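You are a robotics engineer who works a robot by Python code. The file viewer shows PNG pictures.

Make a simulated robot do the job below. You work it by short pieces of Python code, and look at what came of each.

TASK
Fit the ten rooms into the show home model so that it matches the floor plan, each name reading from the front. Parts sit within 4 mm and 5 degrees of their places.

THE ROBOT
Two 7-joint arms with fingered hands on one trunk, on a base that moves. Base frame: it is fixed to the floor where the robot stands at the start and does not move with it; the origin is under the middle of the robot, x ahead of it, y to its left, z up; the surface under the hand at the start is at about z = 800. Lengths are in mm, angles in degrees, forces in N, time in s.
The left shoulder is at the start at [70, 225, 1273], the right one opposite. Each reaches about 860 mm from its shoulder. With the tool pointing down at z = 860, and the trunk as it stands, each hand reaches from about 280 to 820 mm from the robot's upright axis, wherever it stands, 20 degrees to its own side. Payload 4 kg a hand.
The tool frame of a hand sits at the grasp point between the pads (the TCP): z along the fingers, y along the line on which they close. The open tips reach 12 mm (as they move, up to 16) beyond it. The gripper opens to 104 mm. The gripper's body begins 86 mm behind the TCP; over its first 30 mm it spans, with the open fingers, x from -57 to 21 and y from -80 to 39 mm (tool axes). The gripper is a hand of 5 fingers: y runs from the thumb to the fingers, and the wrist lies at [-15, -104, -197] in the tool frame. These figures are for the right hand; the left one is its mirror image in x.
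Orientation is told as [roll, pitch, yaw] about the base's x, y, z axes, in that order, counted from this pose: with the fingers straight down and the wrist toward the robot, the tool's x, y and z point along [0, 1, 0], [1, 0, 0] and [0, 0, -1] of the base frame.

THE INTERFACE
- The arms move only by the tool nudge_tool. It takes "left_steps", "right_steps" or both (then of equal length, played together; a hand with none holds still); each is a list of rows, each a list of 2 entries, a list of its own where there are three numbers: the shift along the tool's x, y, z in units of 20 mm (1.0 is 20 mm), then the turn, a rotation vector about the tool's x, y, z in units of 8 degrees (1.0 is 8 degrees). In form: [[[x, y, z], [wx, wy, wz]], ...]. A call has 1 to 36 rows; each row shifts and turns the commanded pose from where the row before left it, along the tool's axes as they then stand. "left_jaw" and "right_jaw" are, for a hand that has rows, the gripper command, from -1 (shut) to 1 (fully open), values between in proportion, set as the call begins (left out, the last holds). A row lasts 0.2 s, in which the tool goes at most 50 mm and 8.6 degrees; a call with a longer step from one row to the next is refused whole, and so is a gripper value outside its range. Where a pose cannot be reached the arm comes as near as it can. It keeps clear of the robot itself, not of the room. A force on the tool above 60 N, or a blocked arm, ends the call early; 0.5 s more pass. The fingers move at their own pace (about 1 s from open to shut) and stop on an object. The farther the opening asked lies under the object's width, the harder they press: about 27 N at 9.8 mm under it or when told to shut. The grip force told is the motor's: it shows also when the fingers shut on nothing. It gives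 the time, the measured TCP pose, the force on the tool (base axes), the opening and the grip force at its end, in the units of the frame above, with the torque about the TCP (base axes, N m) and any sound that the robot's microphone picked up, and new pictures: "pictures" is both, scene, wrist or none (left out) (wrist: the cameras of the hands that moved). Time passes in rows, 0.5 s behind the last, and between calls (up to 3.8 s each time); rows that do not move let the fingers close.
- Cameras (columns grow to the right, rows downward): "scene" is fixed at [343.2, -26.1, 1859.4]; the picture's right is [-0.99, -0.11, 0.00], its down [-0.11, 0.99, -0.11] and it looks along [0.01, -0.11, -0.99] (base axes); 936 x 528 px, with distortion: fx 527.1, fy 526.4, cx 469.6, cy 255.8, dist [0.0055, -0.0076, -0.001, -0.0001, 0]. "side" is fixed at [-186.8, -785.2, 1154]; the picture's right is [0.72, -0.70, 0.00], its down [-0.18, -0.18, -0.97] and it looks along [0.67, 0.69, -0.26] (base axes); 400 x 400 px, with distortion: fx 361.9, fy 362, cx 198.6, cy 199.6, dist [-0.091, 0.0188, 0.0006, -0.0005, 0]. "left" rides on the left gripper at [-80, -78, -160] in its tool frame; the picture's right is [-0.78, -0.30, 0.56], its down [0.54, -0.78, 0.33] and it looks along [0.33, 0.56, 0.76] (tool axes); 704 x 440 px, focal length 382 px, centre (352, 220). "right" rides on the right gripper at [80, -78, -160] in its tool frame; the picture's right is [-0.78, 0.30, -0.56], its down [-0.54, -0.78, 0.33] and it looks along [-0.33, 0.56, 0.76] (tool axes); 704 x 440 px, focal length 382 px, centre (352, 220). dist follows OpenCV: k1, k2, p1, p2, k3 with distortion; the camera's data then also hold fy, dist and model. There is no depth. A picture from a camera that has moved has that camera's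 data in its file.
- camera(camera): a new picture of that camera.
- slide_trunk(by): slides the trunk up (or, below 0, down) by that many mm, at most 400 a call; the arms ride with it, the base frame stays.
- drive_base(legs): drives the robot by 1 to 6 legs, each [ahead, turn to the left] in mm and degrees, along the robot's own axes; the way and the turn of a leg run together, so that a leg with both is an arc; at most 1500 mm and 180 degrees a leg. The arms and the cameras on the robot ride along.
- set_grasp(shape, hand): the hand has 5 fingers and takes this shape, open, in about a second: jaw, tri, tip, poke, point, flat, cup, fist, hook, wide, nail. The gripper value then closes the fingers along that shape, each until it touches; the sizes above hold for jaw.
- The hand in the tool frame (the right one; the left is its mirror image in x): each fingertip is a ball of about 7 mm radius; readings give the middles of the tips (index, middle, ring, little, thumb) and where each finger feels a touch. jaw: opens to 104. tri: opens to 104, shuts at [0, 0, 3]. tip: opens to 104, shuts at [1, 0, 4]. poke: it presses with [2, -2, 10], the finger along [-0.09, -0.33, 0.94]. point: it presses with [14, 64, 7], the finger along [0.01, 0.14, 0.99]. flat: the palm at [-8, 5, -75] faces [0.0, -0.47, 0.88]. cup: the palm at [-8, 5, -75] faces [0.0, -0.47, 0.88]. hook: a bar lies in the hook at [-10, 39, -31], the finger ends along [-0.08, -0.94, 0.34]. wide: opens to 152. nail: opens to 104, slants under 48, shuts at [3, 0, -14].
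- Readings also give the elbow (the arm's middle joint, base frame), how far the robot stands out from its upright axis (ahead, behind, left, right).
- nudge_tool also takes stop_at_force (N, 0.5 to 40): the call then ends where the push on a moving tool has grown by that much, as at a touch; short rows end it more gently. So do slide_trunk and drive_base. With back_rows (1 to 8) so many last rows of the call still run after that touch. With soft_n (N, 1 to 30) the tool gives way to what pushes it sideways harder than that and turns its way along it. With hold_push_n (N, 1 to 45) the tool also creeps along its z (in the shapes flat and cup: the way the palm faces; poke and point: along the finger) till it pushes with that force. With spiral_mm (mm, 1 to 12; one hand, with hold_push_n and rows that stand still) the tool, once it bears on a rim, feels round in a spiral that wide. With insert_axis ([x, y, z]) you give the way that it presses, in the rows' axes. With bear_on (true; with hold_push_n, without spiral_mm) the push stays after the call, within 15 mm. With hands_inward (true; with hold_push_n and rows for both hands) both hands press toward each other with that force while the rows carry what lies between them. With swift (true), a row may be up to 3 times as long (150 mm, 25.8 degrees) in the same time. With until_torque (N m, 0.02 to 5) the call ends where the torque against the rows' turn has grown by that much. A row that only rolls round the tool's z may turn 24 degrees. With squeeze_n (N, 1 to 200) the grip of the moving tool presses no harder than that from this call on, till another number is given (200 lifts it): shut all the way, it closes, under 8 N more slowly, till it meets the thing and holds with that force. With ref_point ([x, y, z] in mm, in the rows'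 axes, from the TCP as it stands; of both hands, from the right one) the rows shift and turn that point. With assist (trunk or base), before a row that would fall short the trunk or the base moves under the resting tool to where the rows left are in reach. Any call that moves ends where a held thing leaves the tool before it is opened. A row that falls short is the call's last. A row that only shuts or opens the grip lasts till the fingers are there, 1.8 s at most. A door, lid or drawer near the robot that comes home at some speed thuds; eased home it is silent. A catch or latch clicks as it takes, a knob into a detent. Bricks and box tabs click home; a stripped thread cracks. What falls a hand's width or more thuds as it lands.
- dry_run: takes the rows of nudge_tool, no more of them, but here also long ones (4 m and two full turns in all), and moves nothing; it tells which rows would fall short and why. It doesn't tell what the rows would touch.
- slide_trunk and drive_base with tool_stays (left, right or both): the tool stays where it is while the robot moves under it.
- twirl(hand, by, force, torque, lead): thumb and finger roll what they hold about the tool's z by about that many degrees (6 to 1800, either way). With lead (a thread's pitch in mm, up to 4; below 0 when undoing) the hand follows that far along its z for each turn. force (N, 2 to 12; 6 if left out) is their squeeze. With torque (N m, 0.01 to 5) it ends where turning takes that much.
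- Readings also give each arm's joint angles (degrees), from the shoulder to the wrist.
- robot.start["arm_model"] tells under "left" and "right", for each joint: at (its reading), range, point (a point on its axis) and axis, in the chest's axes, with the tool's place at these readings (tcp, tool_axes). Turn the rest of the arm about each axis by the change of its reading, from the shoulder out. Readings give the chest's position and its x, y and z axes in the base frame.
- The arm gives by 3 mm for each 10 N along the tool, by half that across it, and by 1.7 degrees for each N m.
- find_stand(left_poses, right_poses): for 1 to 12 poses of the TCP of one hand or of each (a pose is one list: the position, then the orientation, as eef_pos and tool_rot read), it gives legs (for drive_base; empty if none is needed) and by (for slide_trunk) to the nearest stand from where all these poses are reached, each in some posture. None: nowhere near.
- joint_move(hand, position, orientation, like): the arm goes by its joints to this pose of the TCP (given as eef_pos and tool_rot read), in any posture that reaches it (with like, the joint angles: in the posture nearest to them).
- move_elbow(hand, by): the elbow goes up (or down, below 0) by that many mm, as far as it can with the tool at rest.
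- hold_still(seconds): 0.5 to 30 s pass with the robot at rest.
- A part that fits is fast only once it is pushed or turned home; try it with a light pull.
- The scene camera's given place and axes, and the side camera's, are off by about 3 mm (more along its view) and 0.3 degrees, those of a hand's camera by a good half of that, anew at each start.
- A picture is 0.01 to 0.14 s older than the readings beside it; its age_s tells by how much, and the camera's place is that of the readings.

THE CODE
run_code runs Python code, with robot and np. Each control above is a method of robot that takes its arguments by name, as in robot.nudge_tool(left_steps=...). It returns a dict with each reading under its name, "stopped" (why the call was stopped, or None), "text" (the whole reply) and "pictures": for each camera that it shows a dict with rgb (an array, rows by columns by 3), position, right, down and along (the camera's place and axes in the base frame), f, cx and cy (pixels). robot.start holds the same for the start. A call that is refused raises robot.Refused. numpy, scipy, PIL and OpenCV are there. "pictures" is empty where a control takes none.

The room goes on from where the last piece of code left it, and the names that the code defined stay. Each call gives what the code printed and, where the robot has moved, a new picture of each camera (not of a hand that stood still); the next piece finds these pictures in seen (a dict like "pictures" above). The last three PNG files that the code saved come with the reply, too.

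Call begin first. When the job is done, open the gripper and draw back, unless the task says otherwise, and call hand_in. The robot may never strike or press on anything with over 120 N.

Request:
begin()

```text
The code runs in /workdir/runs/start0.
t: 0.0
left_eef_pos: [499.5, 143.9, 1091.6]
left_tool_rot: [0.0, 0.0, 0.2]
left_ft_force: [0.2, 0.1, 0.7]
left_moment: [-0.01, -0.03, 0.01]
left_grip_width: 103.6
left_grasp_force: 0.0
left_shape: jaw
left_fingertips: [[-6.5, 58.2, 3.5], [11.0, 59.7, 4.4], [28.9, 59.7, 0.0], [43.2, 56.6, -18.5], [-0.3, -58.7, 1.8]]
left_joint angles: [45.5, 25.5, -32.7, 124.7, 28.9, -115.0, 45.5]
left_elbow: [296.1, 356.8, 1072.5]
right_eef_pos: [459.9, -254.8, 1102.3]
right_tool_rot: [0.0, 0.2, -0.1]
right_ft_force: [0.3, 0.8, 0.5]
right_moment: [-0.02, 0.0, -0.03]
right_grip_width: 103.6
right_grasp_force: 0.2
right_shape: jaw
right_fingertips: [[6.6, 58.4, 3.3], [-11.3, 59.2, 4.4], [-28.0, 59.0, -0.1], [-43.2, 57.3, -19.0], [0.2, -59.5, 2.5]]
right_joint angles: [61.1, 67.8, -51.6, 133.4, 57.9, -86.6, 58.6]
right_elbow: [198.6, -524.8, 1218.7]
trunk travel left (down, up): [-768.0, 172.0]
robot x, y, heading: [2.0, 3.0, -0.1]
stands out: [576.0, 270.0, 432.0, 599.0]
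chest position: [0.6, -0.2, 1272.5]
chest axes: [[1.0, 0.0, -0.0002], [0.0, 1.0, 0.0001], [0.0002, -0.0001, 1.0]]
at 0 s; pictures: scene, right, left, side
```

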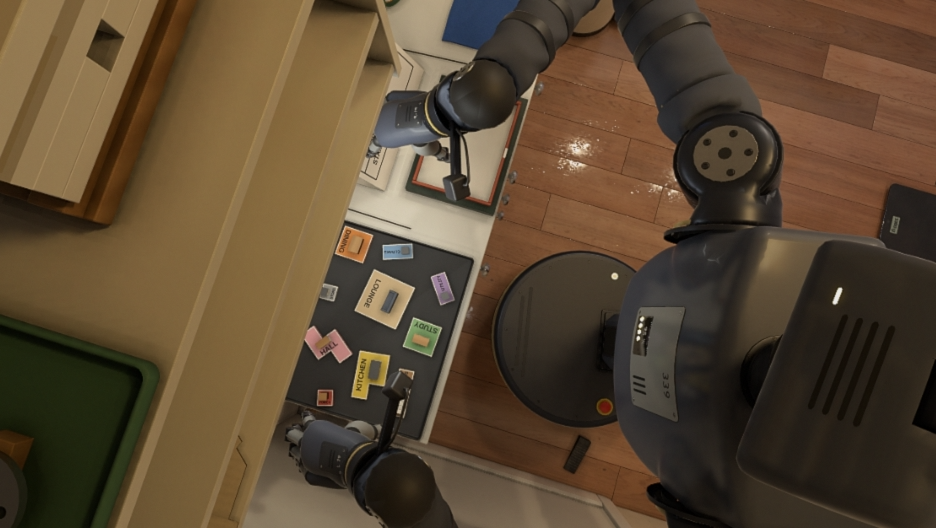

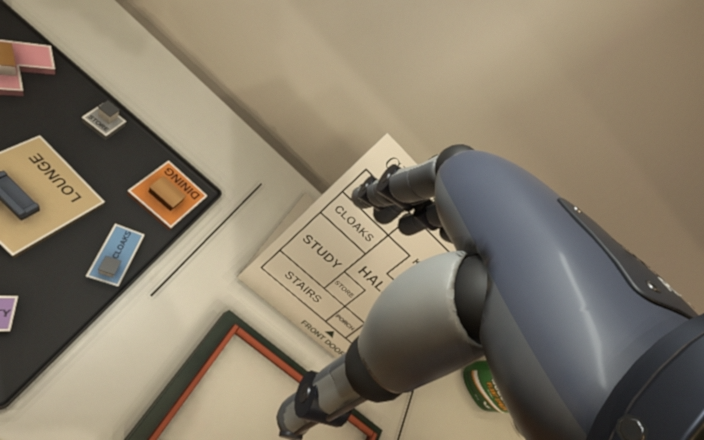

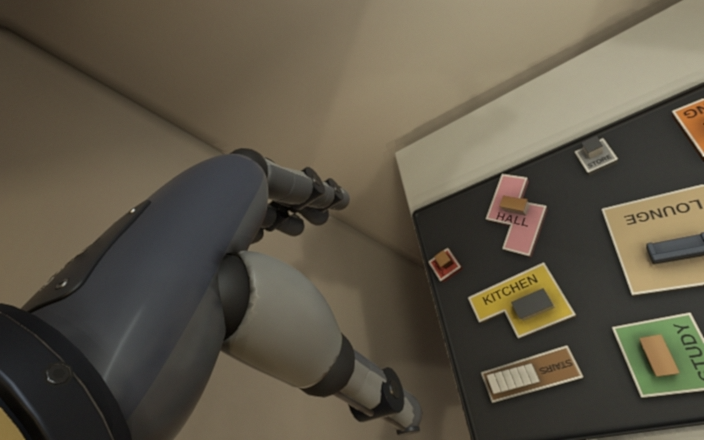

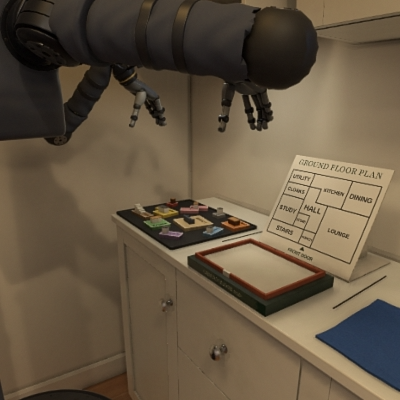

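```python
import numpy as np, cv2, os
from PIL import Image
S=robot.start
print(S.keys())
for k,p in S['pictures'].items():
    print(k,{a:(b if a!='rgb' else b.shape) for a,b in p.items()})
print(S['arm_model'])
def save(name,img,scale=1,box=None):
    if box is not None:
        x0,y0,x1,y1=box; img=img[y0:y1,x0:x1]
    if scale!=1: img=cv2.resize(img,None,fx=scale,fy=scale,interpolation=cv2.INTER_CUBIC)
    Image.fromarray(img).save(name)
P=S['pictures']
save('a.png',P['scene']['rgb'],3,(270,20,580,460))
save('b.png',P['side']['rgb'],4,(100,130,400,350))
save('c.png',P['right']['rgb'],2)
print(os.getcwd(),os.listdir('.'))
```

```text
dict_keys(['stopped', 'text', 't', 'left_eef_pos', 'left_tool_rot', 'left_ft_force', 'left_moment', 'left_grip_width', 'left_grasp_force', 'left_shape', 'left_fingertips', 'left_joint angles', 'left_elbow', 'right_eef_pos', 'right_tool_rot', 'right_ft_force', 'right_moment', 'right_grip_width', 'right_grasp_force', 'right_shape', 'right_fingertips', 'right_joint angles', 'right_elbow', 'trunk travel left (down, up)', 'robot x, y, heading', 'stands out', 'chest position', 'chest axes', 'pictures', 'arm_model'])
scene {'position': array([ 343.2,  -26.1, 1859.4]), 'right': array([-0.9942, -0.1071,  0.    ]), 'down': array([-0.1064,  0.9878, -0.1136]), 'along': array([ 0.0122, -0.1129, -0.9935]), 'f': 527.1, 'cx': 469.6, 'cy': 255.8, 'fy': 526.4, 'dist': array([ 0.0055, -0.0076, -0.001 , -0.0001,  0.    ]), 'model': 'radial', 'age_s': 0.045, 'rgb': (528, 936, 3)}
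right {'position': array([ 383.3, -175.1, 1262.6]), 'right': array([ 0.296 , -0.7769,  0.5556]), 'down': array([-0.7774, -0.5339, -0.3324]), 'along': array([ 0.5549, -0.3336, -0.7621]), 'f': 381.5, 'cx': 352.0, 'cy': 220.0, 'age_s': 0.021, 'rgb': (440, 704, 3)}
left {'position': array([ 422. ,   64.1, 1253.4]), 'right': array([-0.296, -0.776, -0.557]), 'down': array([-0.7779,  0.5342, -0.3308]), 'along': array([ 0.5543,  0.3354, -0.7617]), 'f': 381.5, 'cx': 352.0, 'cy': 220.0, 'age_s': 0.021, 'rgb': (440, 704, 3)}
side {'position': array([-186.8, -785.2, 1154. ]), 'right': array([ 0.7185, -0.6955,  0.    ]), 'down': array([-0.1789, -0.1849, -0.9663]), 'along': array([ 0.6721,  0.6943, -0.2573]), 'f': 361.9, 'cx': 198.6, 'cy': 199.6, 'fy': 362.0, 'dist': array([-0.091 ,  0.0188,  0.0006, -0.0005,  0.    ]), 'model': 'radial', 'age_s': 0.048, 'rgb': (400, 400, 3)}
{'left': {'at': [45.48, 25.49, -32.73, 124.69, 28.87, -114.96, 45.47], 'range': [[-66.0, 170.0], [-23.0, 147.0], [-147.0, 147.0], [2.0, 144.0], [-164.0, 164.0], [-115.0, 115.0], [-172.0, 172.0]], 'point': [[69.8, 155.1, 0.1], [69.8, 225.1, 0.1], [133.5, 267.7, -62.6], [297.3, 357.3, -200.0], [341.8, 294.7, -134.1], [395.5, 158.5, 17.5], [428.6, 158.6, -26.4]], 'axis': [[0.0, -1.0, 0.0001], [0.701, 0.0001, 0.7131], [-0.6437, -0.4303, 0.6328], [-0.1209, -0.7594, -0.6393], [-0.2549, 0.6462, -0.7194], [-0.569, -0.7017, -0.4287], [-0.6013, -0.0006, 0.799]], 'slides': [False, False, False, False, False, False, False], 'tcp': [499.9, 143.6, -179.8], 'tool_axes': [[-0.0009, 1.0, 0.0001], [1.0, 0.0009, -0.0007], [-0.0007, 0.0001, -1.0]]}, 'right': {'at': [61.09, 67.8, -51.61, 133.43, 57.86, -86.59, 58.61], 'range': [[-66.0, 170.0], [-23.0, 147.0], [-147.0, 147.0], [2.0, 144.0], [-164.0, 164.0], [-115.0, 115.0], [-172.0, 172.0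]], 'point': [[69.8, -154.9, 0.1], [69.8, -224.9, 0.1], [102.5, -316.6, -18.0], [197.6, -524.5, -56.3], [260.1, -449.4, -29.9], [355.4, -269.9, 26.1], [388.5, -269.9, -17.9]], 'axis': [[0.0, -1.0, 0.0001], [-0.4833, -0.0001, -0.8755], [0.3307, -0.9259, -0.1825], [-0.1246, -0.2346, 0.9641], [0.452, 0.8515, 0.2656], [0.6816, -0.5218, 0.5129], [0.6012, -0.0001, -0.7991]], 'slides': [False, False, False, False, False, False, False], 'tcp': [459.7, -254.9, -171.2], 'tool_axes': [[0.001, 1.0, 0.0006], [1.0, -0.001, -0.0007], [-0.0007, 0.0006, -1.0]]}}
/workdir/runs/start0 ['now.json', '.link', '.new', 'a.png', '.mark', 'c.png', '.shown', 'printed.txt', 'pics', 'b.png']
at 0 s; pictures: a.png, b.png, c.png
```

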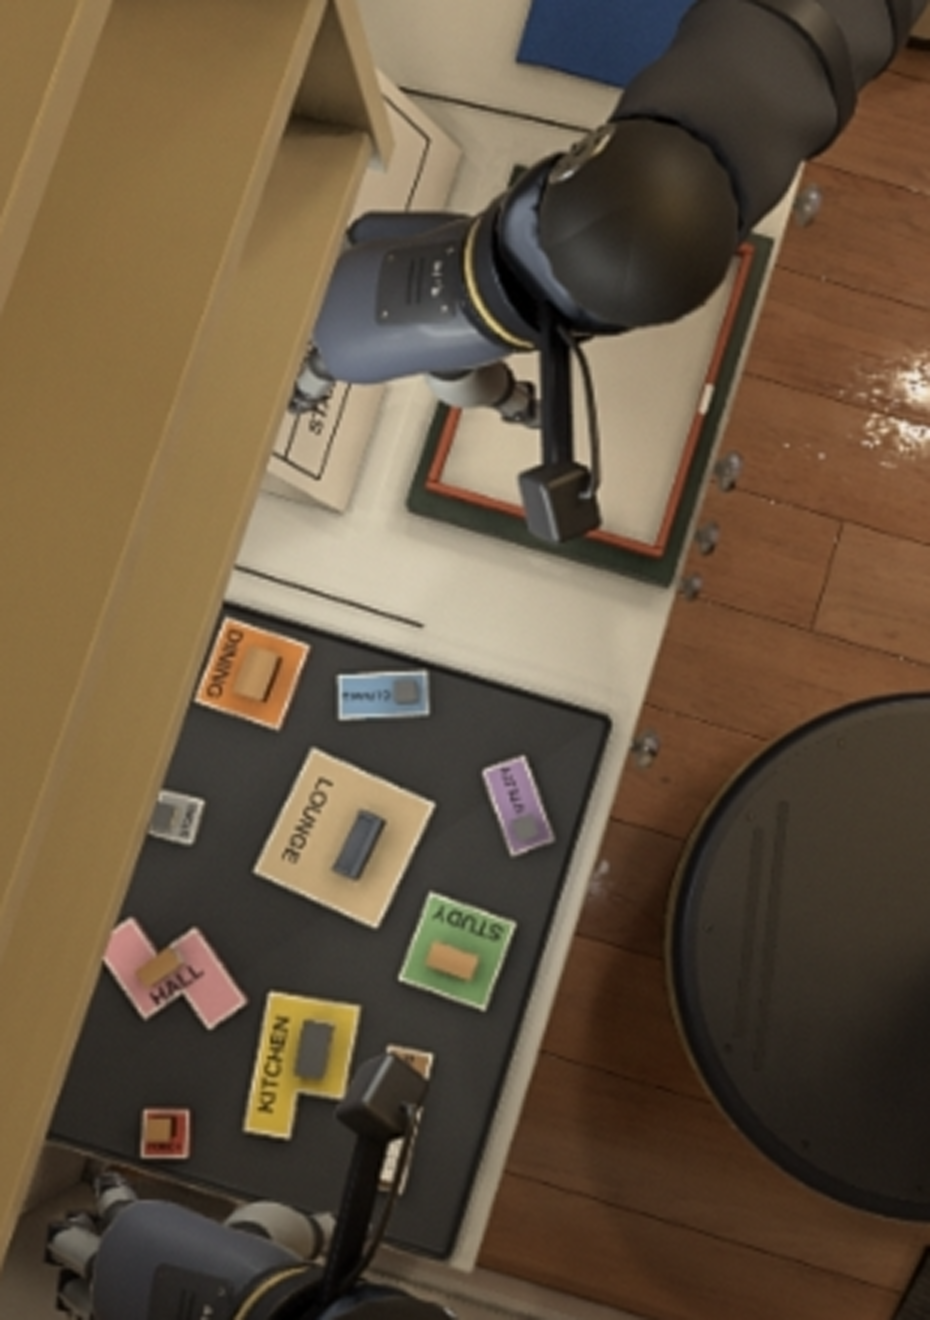

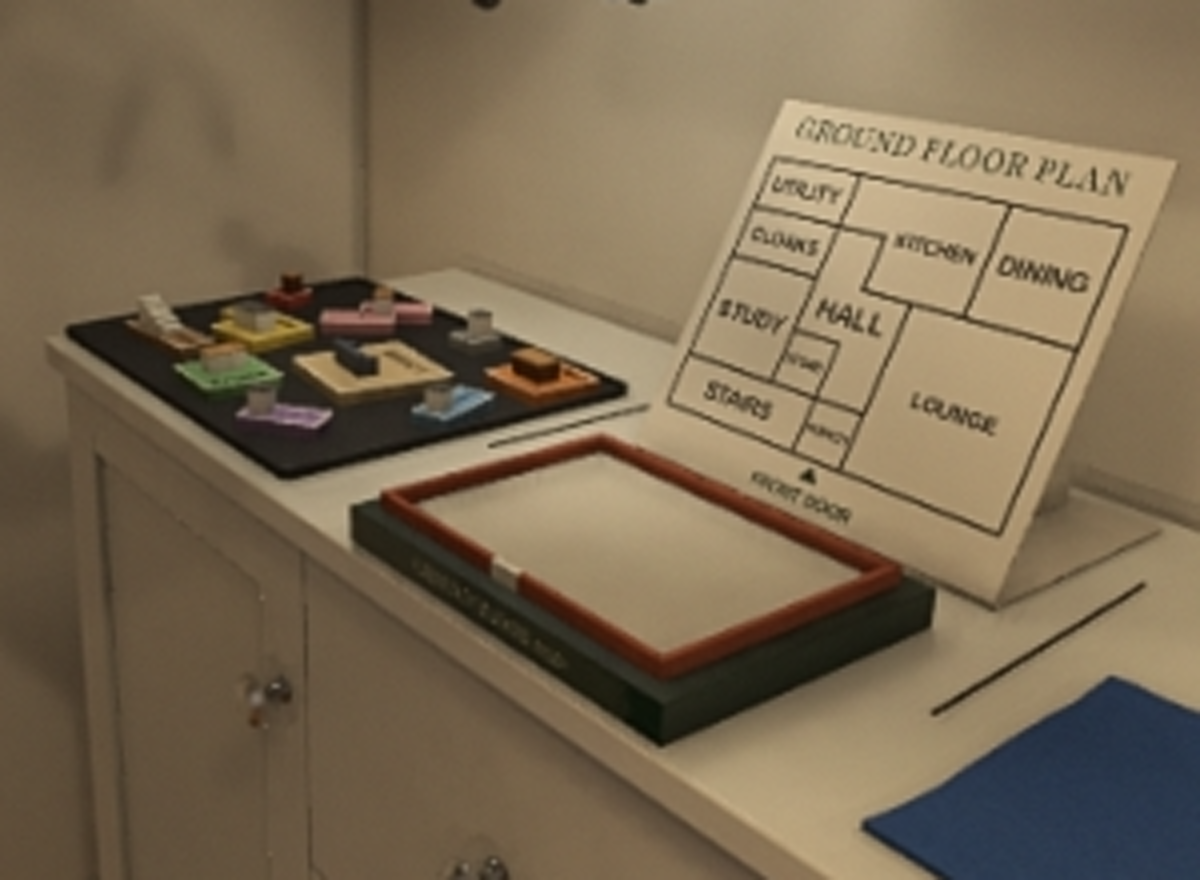

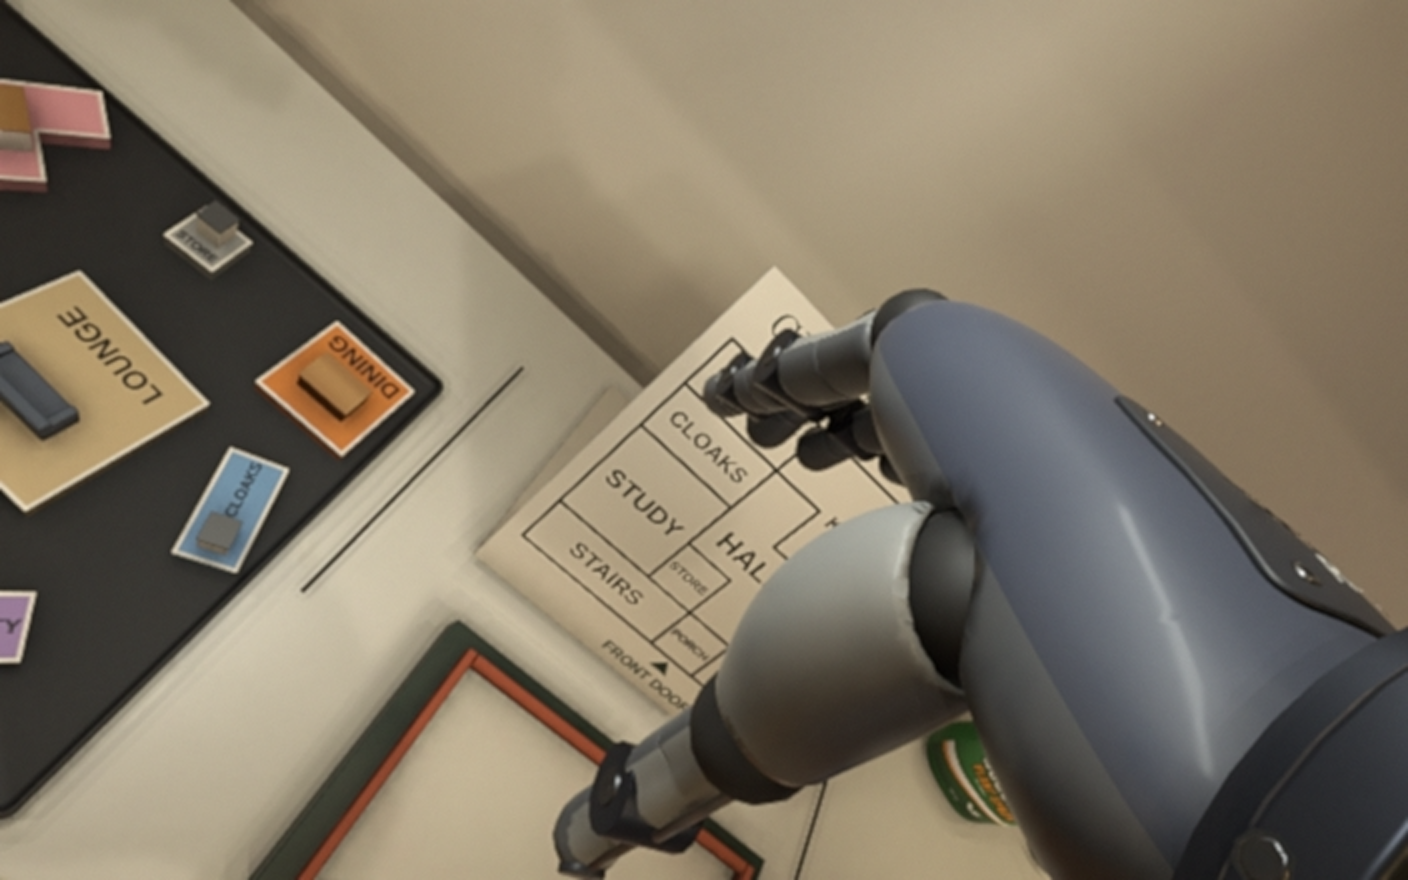

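```python
from scipy.spatial.transform import Rotation as Rot
from scipy.optimize import least_squares
def camK(p):
    K=np.array([[p['f'],0,p['cx']],[0,p.get('fy',p['f']),p['cy']],[0,0,1.]])
    d=np.array(p.get('dist',np.zeros(5)),float)
    R=np.array([p['right'],p['down'],p['along']],float)
    u,s,vt=np.linalg.svd(R); R=u@vt
    return K,d,R,np.array(p['position'],float)
def proj(p,X):
    K,d,R,c=camK(p); X=np.asarray(X,float); sh=X.shape[:-1]
    Y=(X.reshape(-1,3)-c)@R.T
    x=Y[:,0]/Y[:,2]; y=Y[:,1]/Y[:,2]; r2=x*x+y*y
    k=1+d[0]*r2+d[1]*r2**2+d[4]*r2**3
    xd=x*k+2*d[2]*x*y+d[3]*(r2+2*x*x); yd=y*k+d[2]*(r2+2*y*y)+2*d[3]*x*y
    o=np.stack([K[0,0]*xd+K[0,2],K[1,1]*yd+K[1,2]],-1)
    o[Y[:,2]<=0]=-1e4
    return o.reshape(sh+(2,))
def ray(p,uv):
    K,d,R,c=camK(p)
    n=cv2.undistortPoints(np.array(uv,float).reshape(-1,1,2),K,d).reshape(-1,2)
    v=np.c_[n,np.ones(len(n))]@R
    return c,v/np.linalg.norm(v,axis=1,keepdims=True)
def onz(p,uv,z):
    c,v=ray(p,uv); t=(z-c[2])/v[:,2]; o=c+v*t[:,None]
    return o[0] if np.ndim(uv)==1 else o
def tri(obs):
    A=np.zeros((3,3));b=np.zeros(3);L=[]
    for p,uv in obs:
        c,v=ray(p,uv);v=v[0];M=np.eye(3)-np.outer(v,v);A+=M;b+=M@c;L.append((c,M))
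    X=np.linalg.solve(A,b)
    return X,[round(float(np.linalg.norm(M@(X-c))),1) for c,M in L]
def ortho(p,z,x0,x1,y0,y1,s=2,grid=50):
    # picture up = +x, picture left = +y
    xs=x1-(np.arange(int((x1-x0)*s)))/s; ys=y1-(np.arange(int((y1-y0)*s)))/s
    X,Y=np.meshgrid(xs,ys,indexing='ij')
    uv=proj(p,np.stack([X,Y,np.full_like(X,z)],-1)).astype(np.float32)
    im=cv2.remap(p['rgb'],uv[...,0],uv[...,1],cv2.INTER_CUBIC)
    if grid:
        for x in np.arange(np.ceil(x0/grid)*grid,x1,grid):
            r=int((x1-x)*s); cv2.line(im,(0,r),(12,r),(0,255,255),1); cv2.putText(im,str(int(x)),(14,r+4),0,0.4,(0,255,255),1)
            for y in np.arange(np.ceil(y0/grid)*grid,y1,grid):
                cv2.drawMarker(im,(int((y1-y)*s),r),(0,255,255),cv2.MARKER_CROSS,5,1)
        for y in np.arange(np.ceil(y0/grid)*grid,y1,grid):
            c=int((y1-y)*s); cv2.putText(im,str(int(y)),(c-12,12),0,0.4,(0,255,255),1)
    return im
save('a.png',ortho(P['scene'],805,200,750,-600,300,1.6))
save('b.png',ortho(P['left'],805,250,750,-250,300,2))
save('c.png',ortho(P['right'],805,250,750,-500,200,2))
# triangulations
print('dining corner',tri([(P['right'],(170.5,227.5)),(P['scene'],(270+307/3,20+642/3))]))
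print('store',tri([(P['right'],(106,137.5)),(P['left'],(617,157))]))
print('frame back left',tri([(P['right'],(235.5,324)),(P['scene'],(270+427/3,20+488/3)),(P['side'],(100+603/4,130+436/4))]))
print('plan top left',tri([(P['right'],(387.5,133.5)),(P['side'],(100+787/4,130+100/4))]))
print('plan bottom left',tri([(P['right'],(238.5,277)),(P['scene'],(270+345/3,20+512/3))]))
print('counter back-left',tri([(P['left'],(395,152)),(P['side'],(100+445/4,130+269/4))]))
print('mat back-left',tri([(P['left'],(413,211)),(P['side'],(100+360/4,130+278/4))]))
```

```text
dining corner (array([ 550.80595477, -164.98578048,  830.23843508]), [0.8, 0.8])
store (array([613.41838854, -53.45841764, 811.69635169]), [1.1, 1.1])
frame back left (array([ 486.68730784, -276.21796944,  832.17864598]), [2.9, 1.8, 1.5])
plan top left (array([ 667.06606438, -281.13192521, 1023.6296076 ]), [1.3, 1.3])
plan bottom left (array([ 536.58870757, -254.36952011,  835.16553564]), [0.4, 0.4])
counter back-left (array([801.88508825, 156.80762022, 803.66607163]), [6.8, 6.8])
mat back-left (array([696.61744349, 170.08566535, 808.92002783]), [2.5, 2.5])
at 0 s; pictures: a.png, b.png, c.png
```

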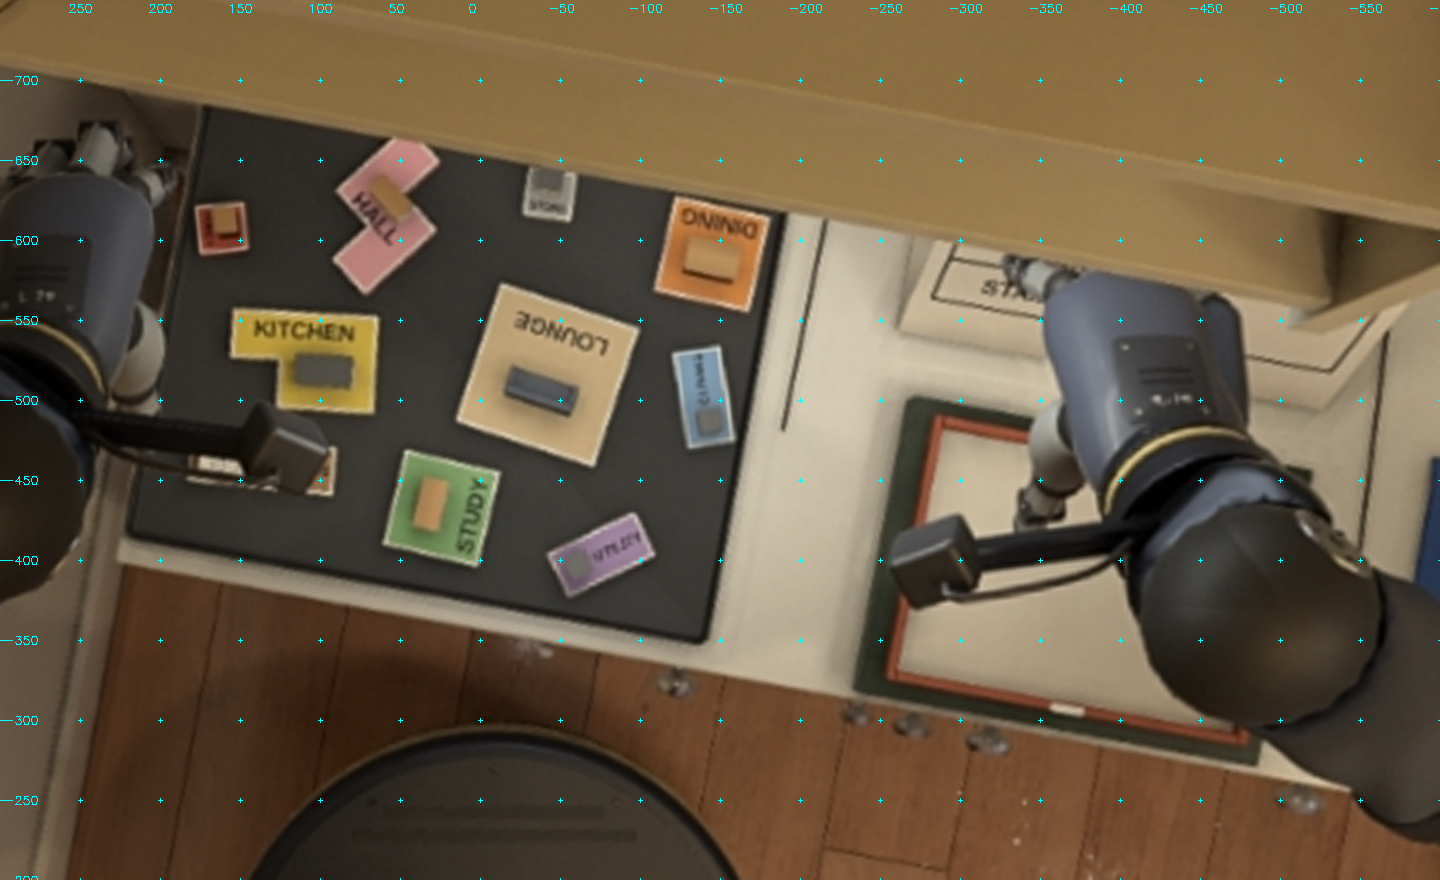

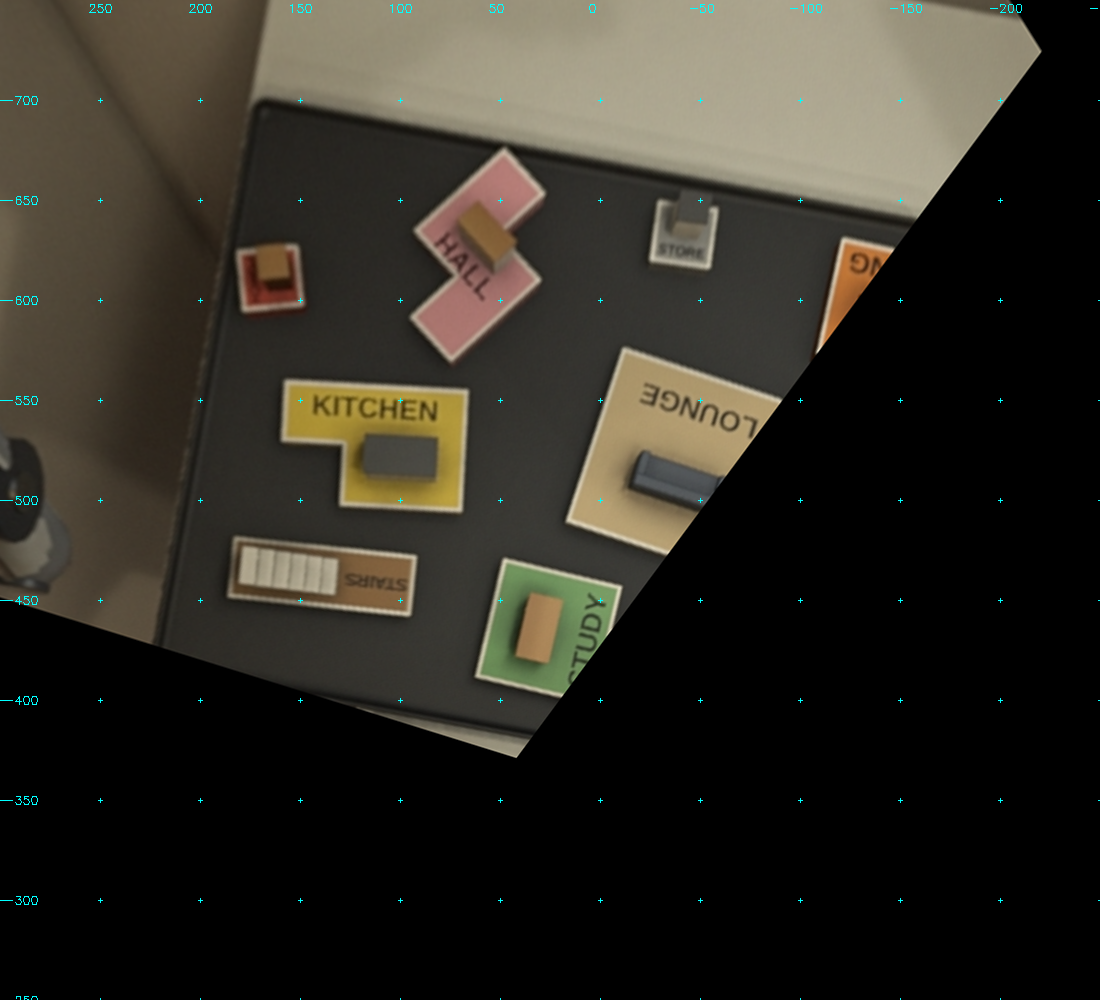

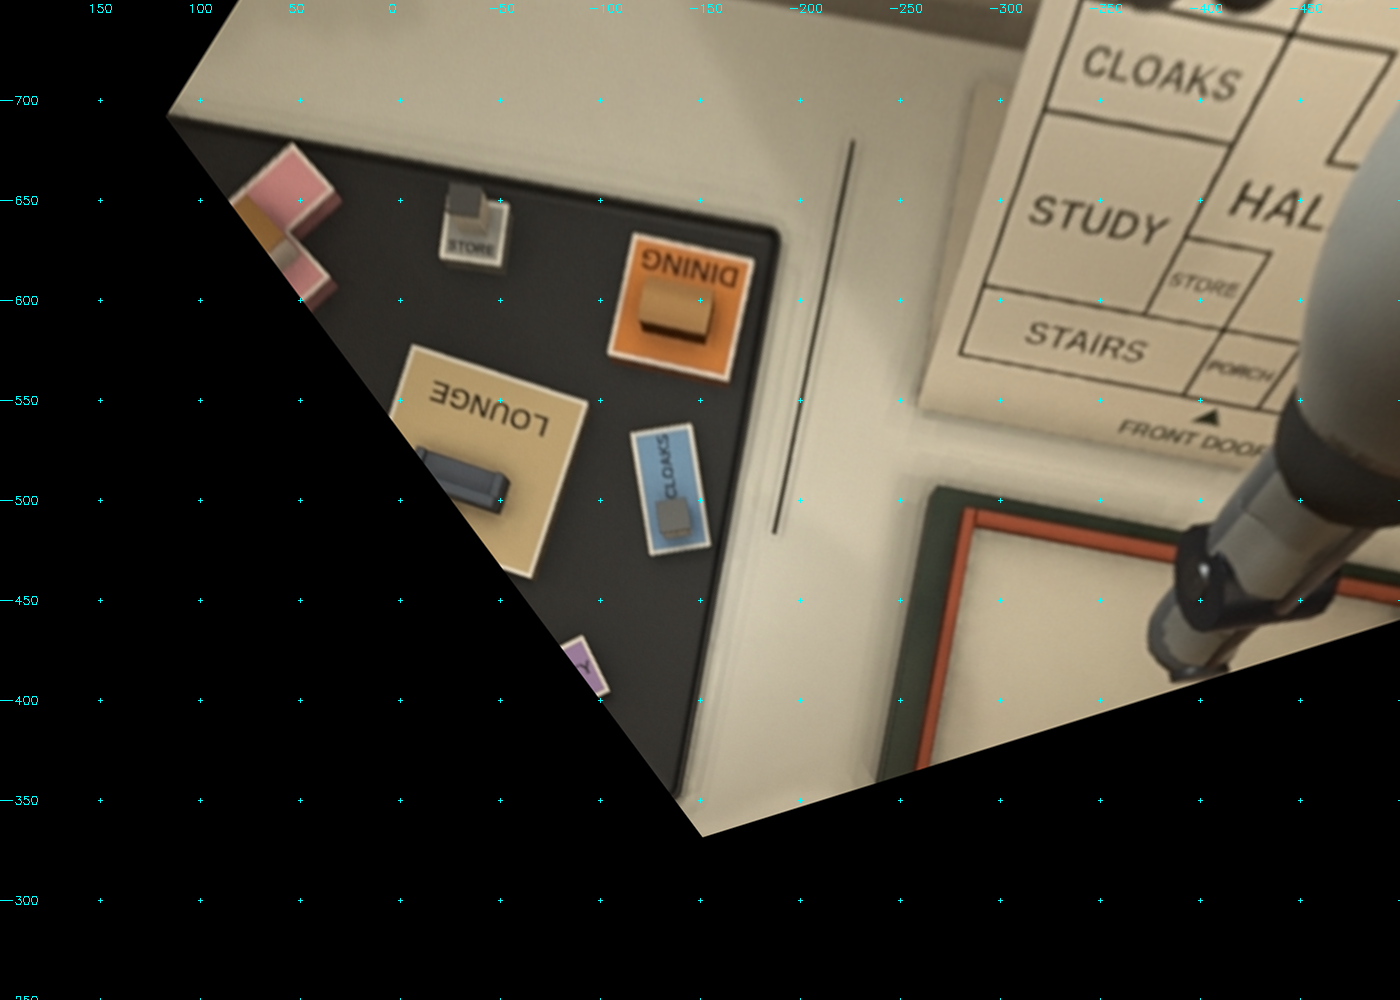

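```python
save('a.png',P['side']['rgb'],3)
save('b.png',P['scene']['rgb'],2,(150,0,700,528))
save('c.png',P['left']['rgb'],4,(400,120,704,440))
print('baseboard',onz(P['scene'],[(470,470),(610,505)],0),onz(P['scene'],[(470,470),(610,505)],90))
import time
```

```text
baseboard [[ 286.13920053  490.99183265    0.        ]
 [-194.89930308  553.53152536    0.        ]] [[ 288.90109789  465.96318635   90.        ]
 [-168.85383827  525.47578841   90.        ]]
at 0 s; pictures: a.png, b.png, c.png
```

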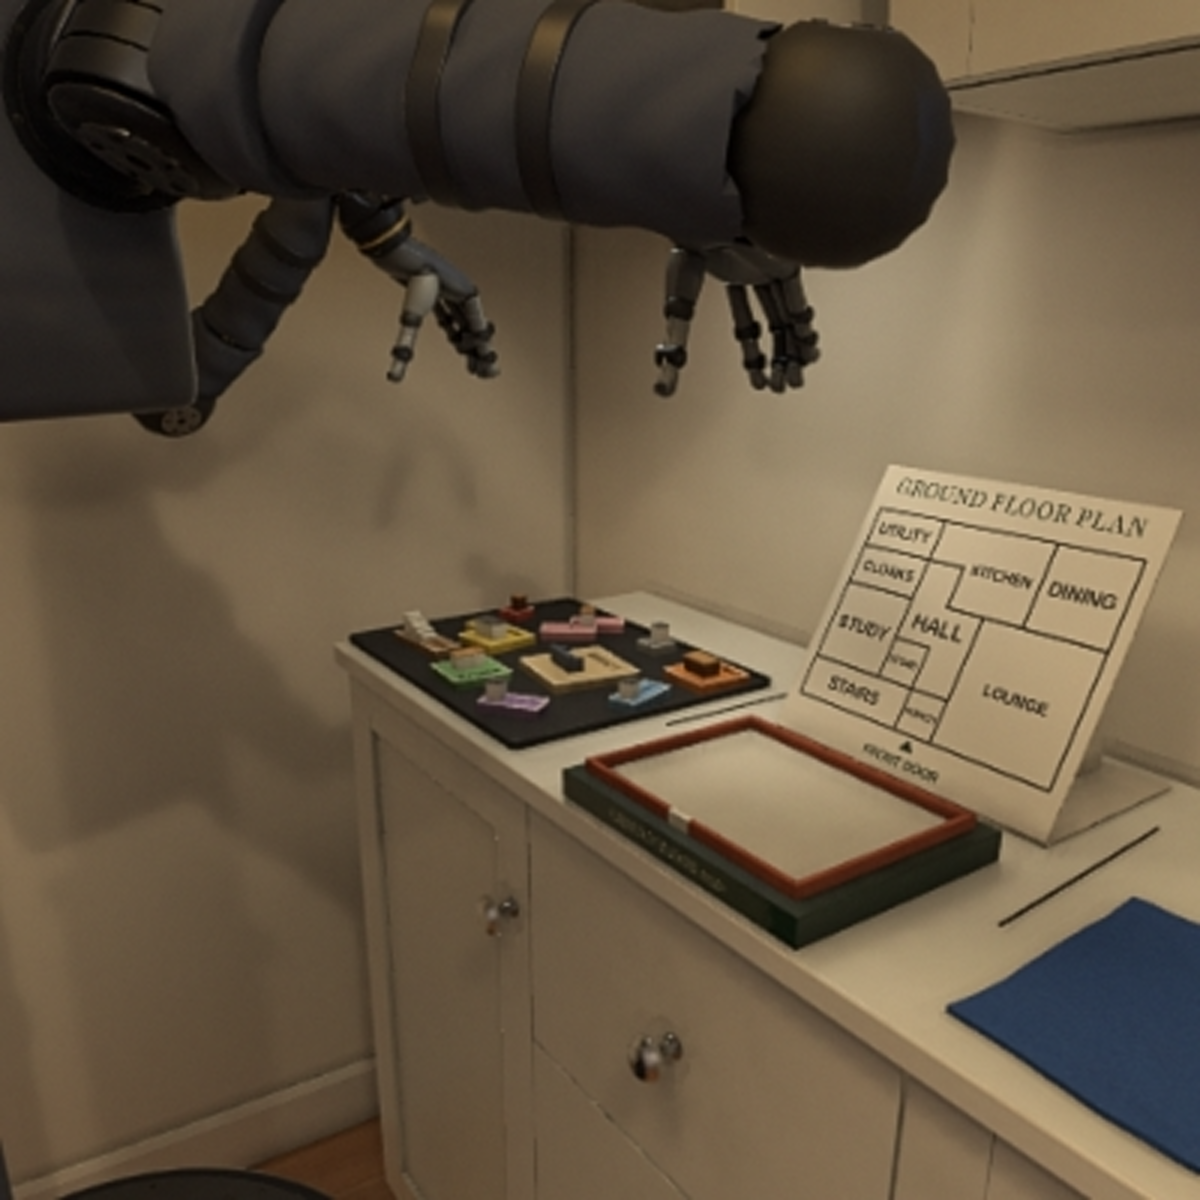

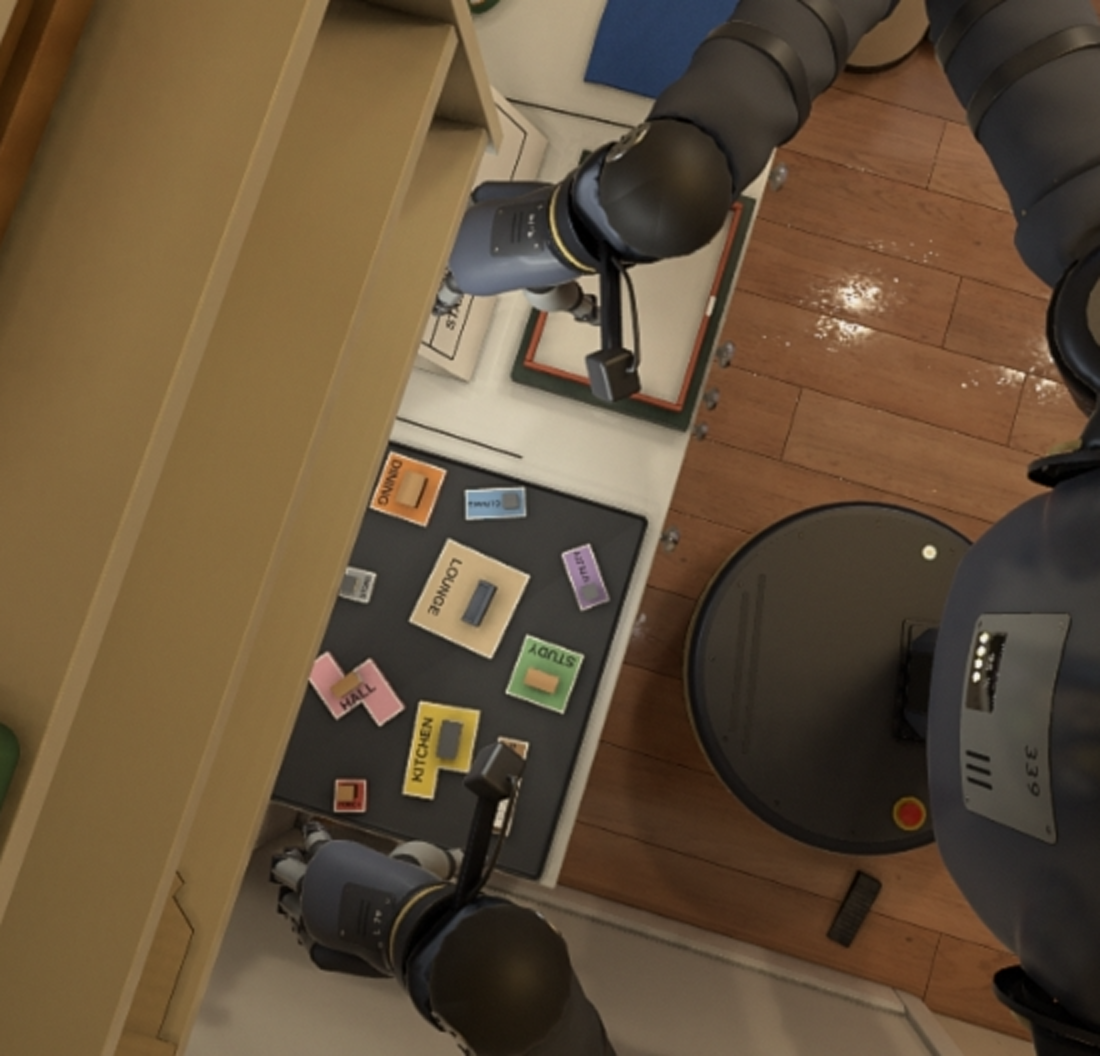

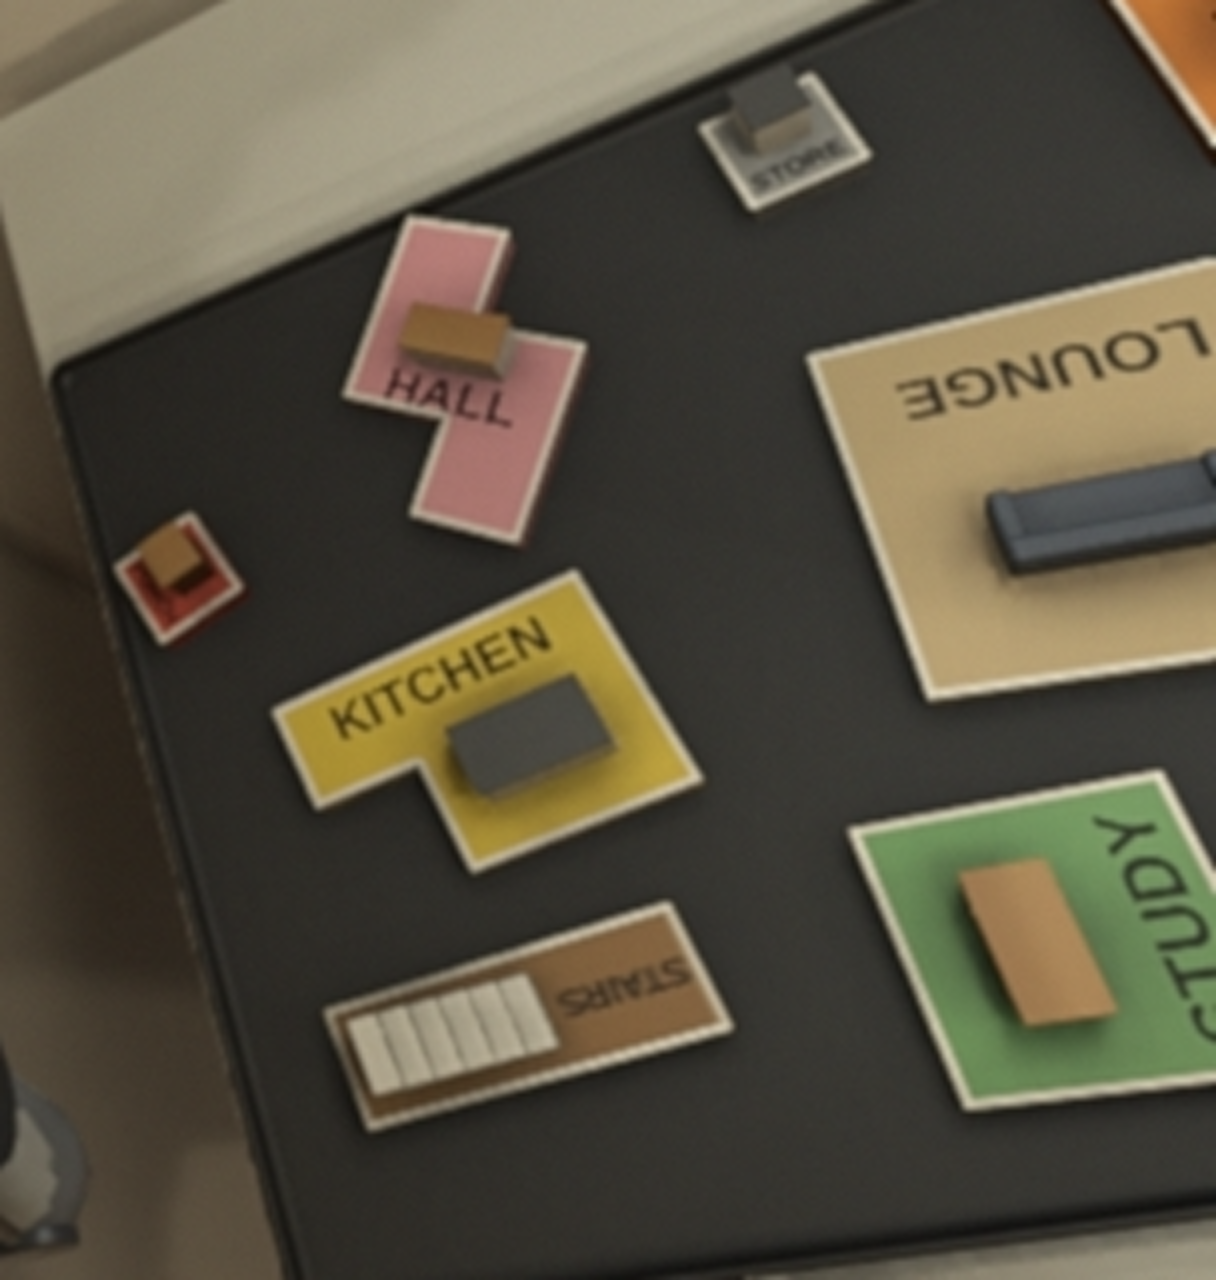

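```python
R0=np.array([[0,1,0],[1,0,0],[0,0,-1.]]).T
def Rt(rpy): return Rot.from_euler('xyz',rpy,degrees=True).as_matrix()@R0
def Ry(yaw): return Rt([0,0,yaw])
def rpy_of(R): return Rot.from_matrix(R@R0.T).as_euler('xyz',degrees=True)
last=dict(S)
def upd(r):
    for k,v in r.items():
        if k!='pictures': last[k]=v
    return r
def pose(h='right'): return np.array(last[h+'_eef_pos'],float),Rt(last[h+'_tool_rot'])
def rows_between(p0,Ra,p1,Rb,vmax=30,wmax=7,nmin=1):
    rv=Rot.from_matrix(Rb@Ra.T).as_rotvec()
    n=max(nmin,int(np.ceil(np.linalg.norm(p1-p0)/vmax)),int(np.ceil(np.degrees(np.linalg.norm(rv))/wmax)))
    rows=[];R=Ra
    for i in range(n):
        d=R.T@((p1-p0)/n); w=R.T@rv/n
        rows.append([(d/20).tolist(),(np.degrees(w)/8).tolist()])
        R=Rot.from_rotvec(rv/n).as_matrix()@R
    return rows
def path_rows(p,R,wps,**k):
    rows=[]
    for q,o in wps:
        Rb=Ry(o) if np.ndim(o)==0 else (Rt(o) if np.ndim(o)==1 else o)
        q=np.array(q,float); rows+=rows_between(p,R,q,Rb,**k); p,R=q,Rb
    return rows,p,R
# arm model
AM=S['arm_model']
def fk(h,q,chest=None):
    m=AM[h]; T=np.eye(4); pts=[]
    for i in range(7):
        a=np.array(m['axis'][i]);a/=np.linalg.norm(a);p=np.array(m['point'][i])
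        pts.append(T[:3,:3]@p+T[:3,3])
        Ri=Rot.from_rotvec(a*np.radians(q[i]-m['at'][i])).as_matrix()
        Ti=np.eye(4);Ti[:3,:3]=Ri;Ti[:3,3]=p-Ri@p; T=T@Ti
    c=np.array(last['chest position']) if chest is None else np.array(chest)
    Cx=np.array(last['chest axes']).T
    return Cx@(T[:3,:3]@np.array(m['tcp'])+T[:3,3])+c, Cx@T[:3,:3]@np.array(m['tool_axes']).T, np.array(pts)@Cx.T+c
print(fk('right',last['right_joint angles']))
# shelf
ang=np.radians(-10);U=np.array([np.cos(ang),np.sin(ang),0]);V=np.array([-np.sin(ang),np.cos(ang),0])
c,v=ray(P['side'],[(1060/3,131/3),(1199/3,115/3)])
for w in v: print('shelf back',c+w*(775-c@U)/(w@U))
for z in (1280,1300,1320):
    a=onz(P['side'],[(950/3,88/3),(1199/3,42/3)],z); b=onz(P['scene'],[(399,74),(290,380)],z); print(z,a@U,b@U)
p,R=pose()
for tgt,y0 in (([450,-50,870],0),([520,-40,850],0),([390,-380,870],0),([610,150,850],0)):
    for ys in ([60,120,170],[-50,-100]):
        wps=[(tgt,0)]+[(tgt,y) for y in ys]
        rows,_,_=path_rows(p,R,wps,vmax=100,wmax=10)
        r=robot.dry_run(right_steps=rows); print(tgt,ys,len(rows),r['text'][:600])
```

```text
(array([ 460.30553712, -255.16753813, 1101.22720217]), array([[ 1.30158297e-03,  9.99998977e-01, -1.37202374e-03],
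       [ 9.99999420e-01, -1.30076766e-03,  9.15176702e-04],
       [ 9.14091210e-04, -1.37261401e-03, -9.99999090e-01]]), array([[  70.40002   , -155.10001   , 1272.57055   ],
       [  70.40002122, -225.10001   , 1272.56355   ],
       [ 103.09956251, -316.7982    , 1254.45354687],
       [ 198.19815961, -524.69518899, 1216.13370272],
       [ 260.73810001, -449.63462818, 1242.55127501],
       [ 356.13367084, -270.19828696, 1298.59255154],
       [ 389.20408629, -270.19439072, 1254.57031003]]))
shelf back [ 718.43415765 -388.60454755 1301.07208861]
shelf back [ 698.40210478 -502.21196481 1300.48086065]
1280 [482.23389104 476.76074696] [497.54122306 509.21413363]
1300 [566.33665773 559.99476063] [492.19006721 503.4600468 ]
1320 [650.43942443 643.2287743 ] [486.83891137 497.70595998]
[450, -50, 870] [60, 120, 170] 23 every row is in reach
right fingertips at the last pose, as now bent (base frame): [[392.0, -46.0, 866.0], [394.0, -29.0, 865.0], [397.0, -12.0, 869.0], [402.0, 2.0, 888.0], [509.0, -60.0, 867.0]]
[450, -50, 870] [-50, -100] 14 right hand would fall short: row 14 (row 14: joint 6, 7 at its end (1 is at the shoulder); short by 2.0 mm and 6.0 degrees; another posture of the arm reaches the last pose; with assist the robot looks for a place from which the rows are in reach)
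right fingertips at the last pose, as now bent (base frame): [[446.0, -108.0, 866.0], [429.0, -106.0, 865.0], [413.0, -103.0, 869.0], [398.0, -99.0, 888.0], [461.0, 8.0, 867.0]]
[520, -40, 850] [60, 120, 170] 23 every row is in reach
right fingertips at the last pose, as now bent (base frame): [[462.0, -36.0, 847.0], [464.0, -19.0, 846.0], [467.0, -2.0, 850.0], [472.0, 12.0, 869.0], [579.0, -50.0, 848.0]]
[520, -40, 850] [-50, -100] 14 every row is in reach
right fingertips at the last pose, as now bent (base frame): [[516.0, -98.0, 847.0], [500.0, -96.0, 846.0], [483.0, -93.0, 850.0], [468.0, -89.0, 869.0], [531.0, 18.0, 848.0]]
[390, -380, 870] [60, 120, 170] 22 every row is in reach
right fingertips at the last pose, as now bent (base frame): [[332.0, -376.0, 866.0], [334.0, -359.0, 865.0], [337.0, -342.0, 869.0], [342.0, -328.0, 888.0], [449.0, -390.0, 867.0]]
[390, -380, 870] [-50, -100] 13 every row is in reach
right fingertips at the last pose, as now bent (base frame): [[387.0, -438.0, 866.0], [370.0, -436.0, 865.0], [353.0, -433.0, 869.0], [338.0, -429.0, 888.0], [401.0, -322.0, 867.0]]
[610, 150, 850] [60, 120, 170] 25 right hand would fall short: row 15, 16, 17, 18, 19, 20, 21, 22, 23, 24, 25 (row 15: the arm would meet the robot's body; short by 0.0 mm and 6.0 degrees; no clear posture reaches the last pose from here; it does with the base 300.0 mm ahead and 0.0 to the left; with assist the robot looks for a place from which the rows are in reach)
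right fingertips at the last pose, as now bent (base frame): [[552.0, 154.0, 847.0], [554.0, 171.0, 846.0], [557.0, 188.0, 850.0], [561.0, 202.0, 869.0], [668.0, 140.0, 848.0]]
[610, 150, 850] [-50, -100] 16 right hand would fall short: row 8, 9, 10, 11, 12, 13, 14, 15, 16 (row 8: the arm would meet the robot's body; short by 0.0 mm and 13.0 degrees; no clear posture reaches the last pose from here; with assist the robot looks for a place from which the rows are in reach)
right fingertips at the last pose, as now bent (base frame): [[606.0, 92.0, 847.0], [589.0, 94.0, 846.0], [572.0, 97.0, 850.0], [558.0, 101.0, 869.0], [620.0, 208.0, 848.0]]
at 0 s; pictures: scene, side
```

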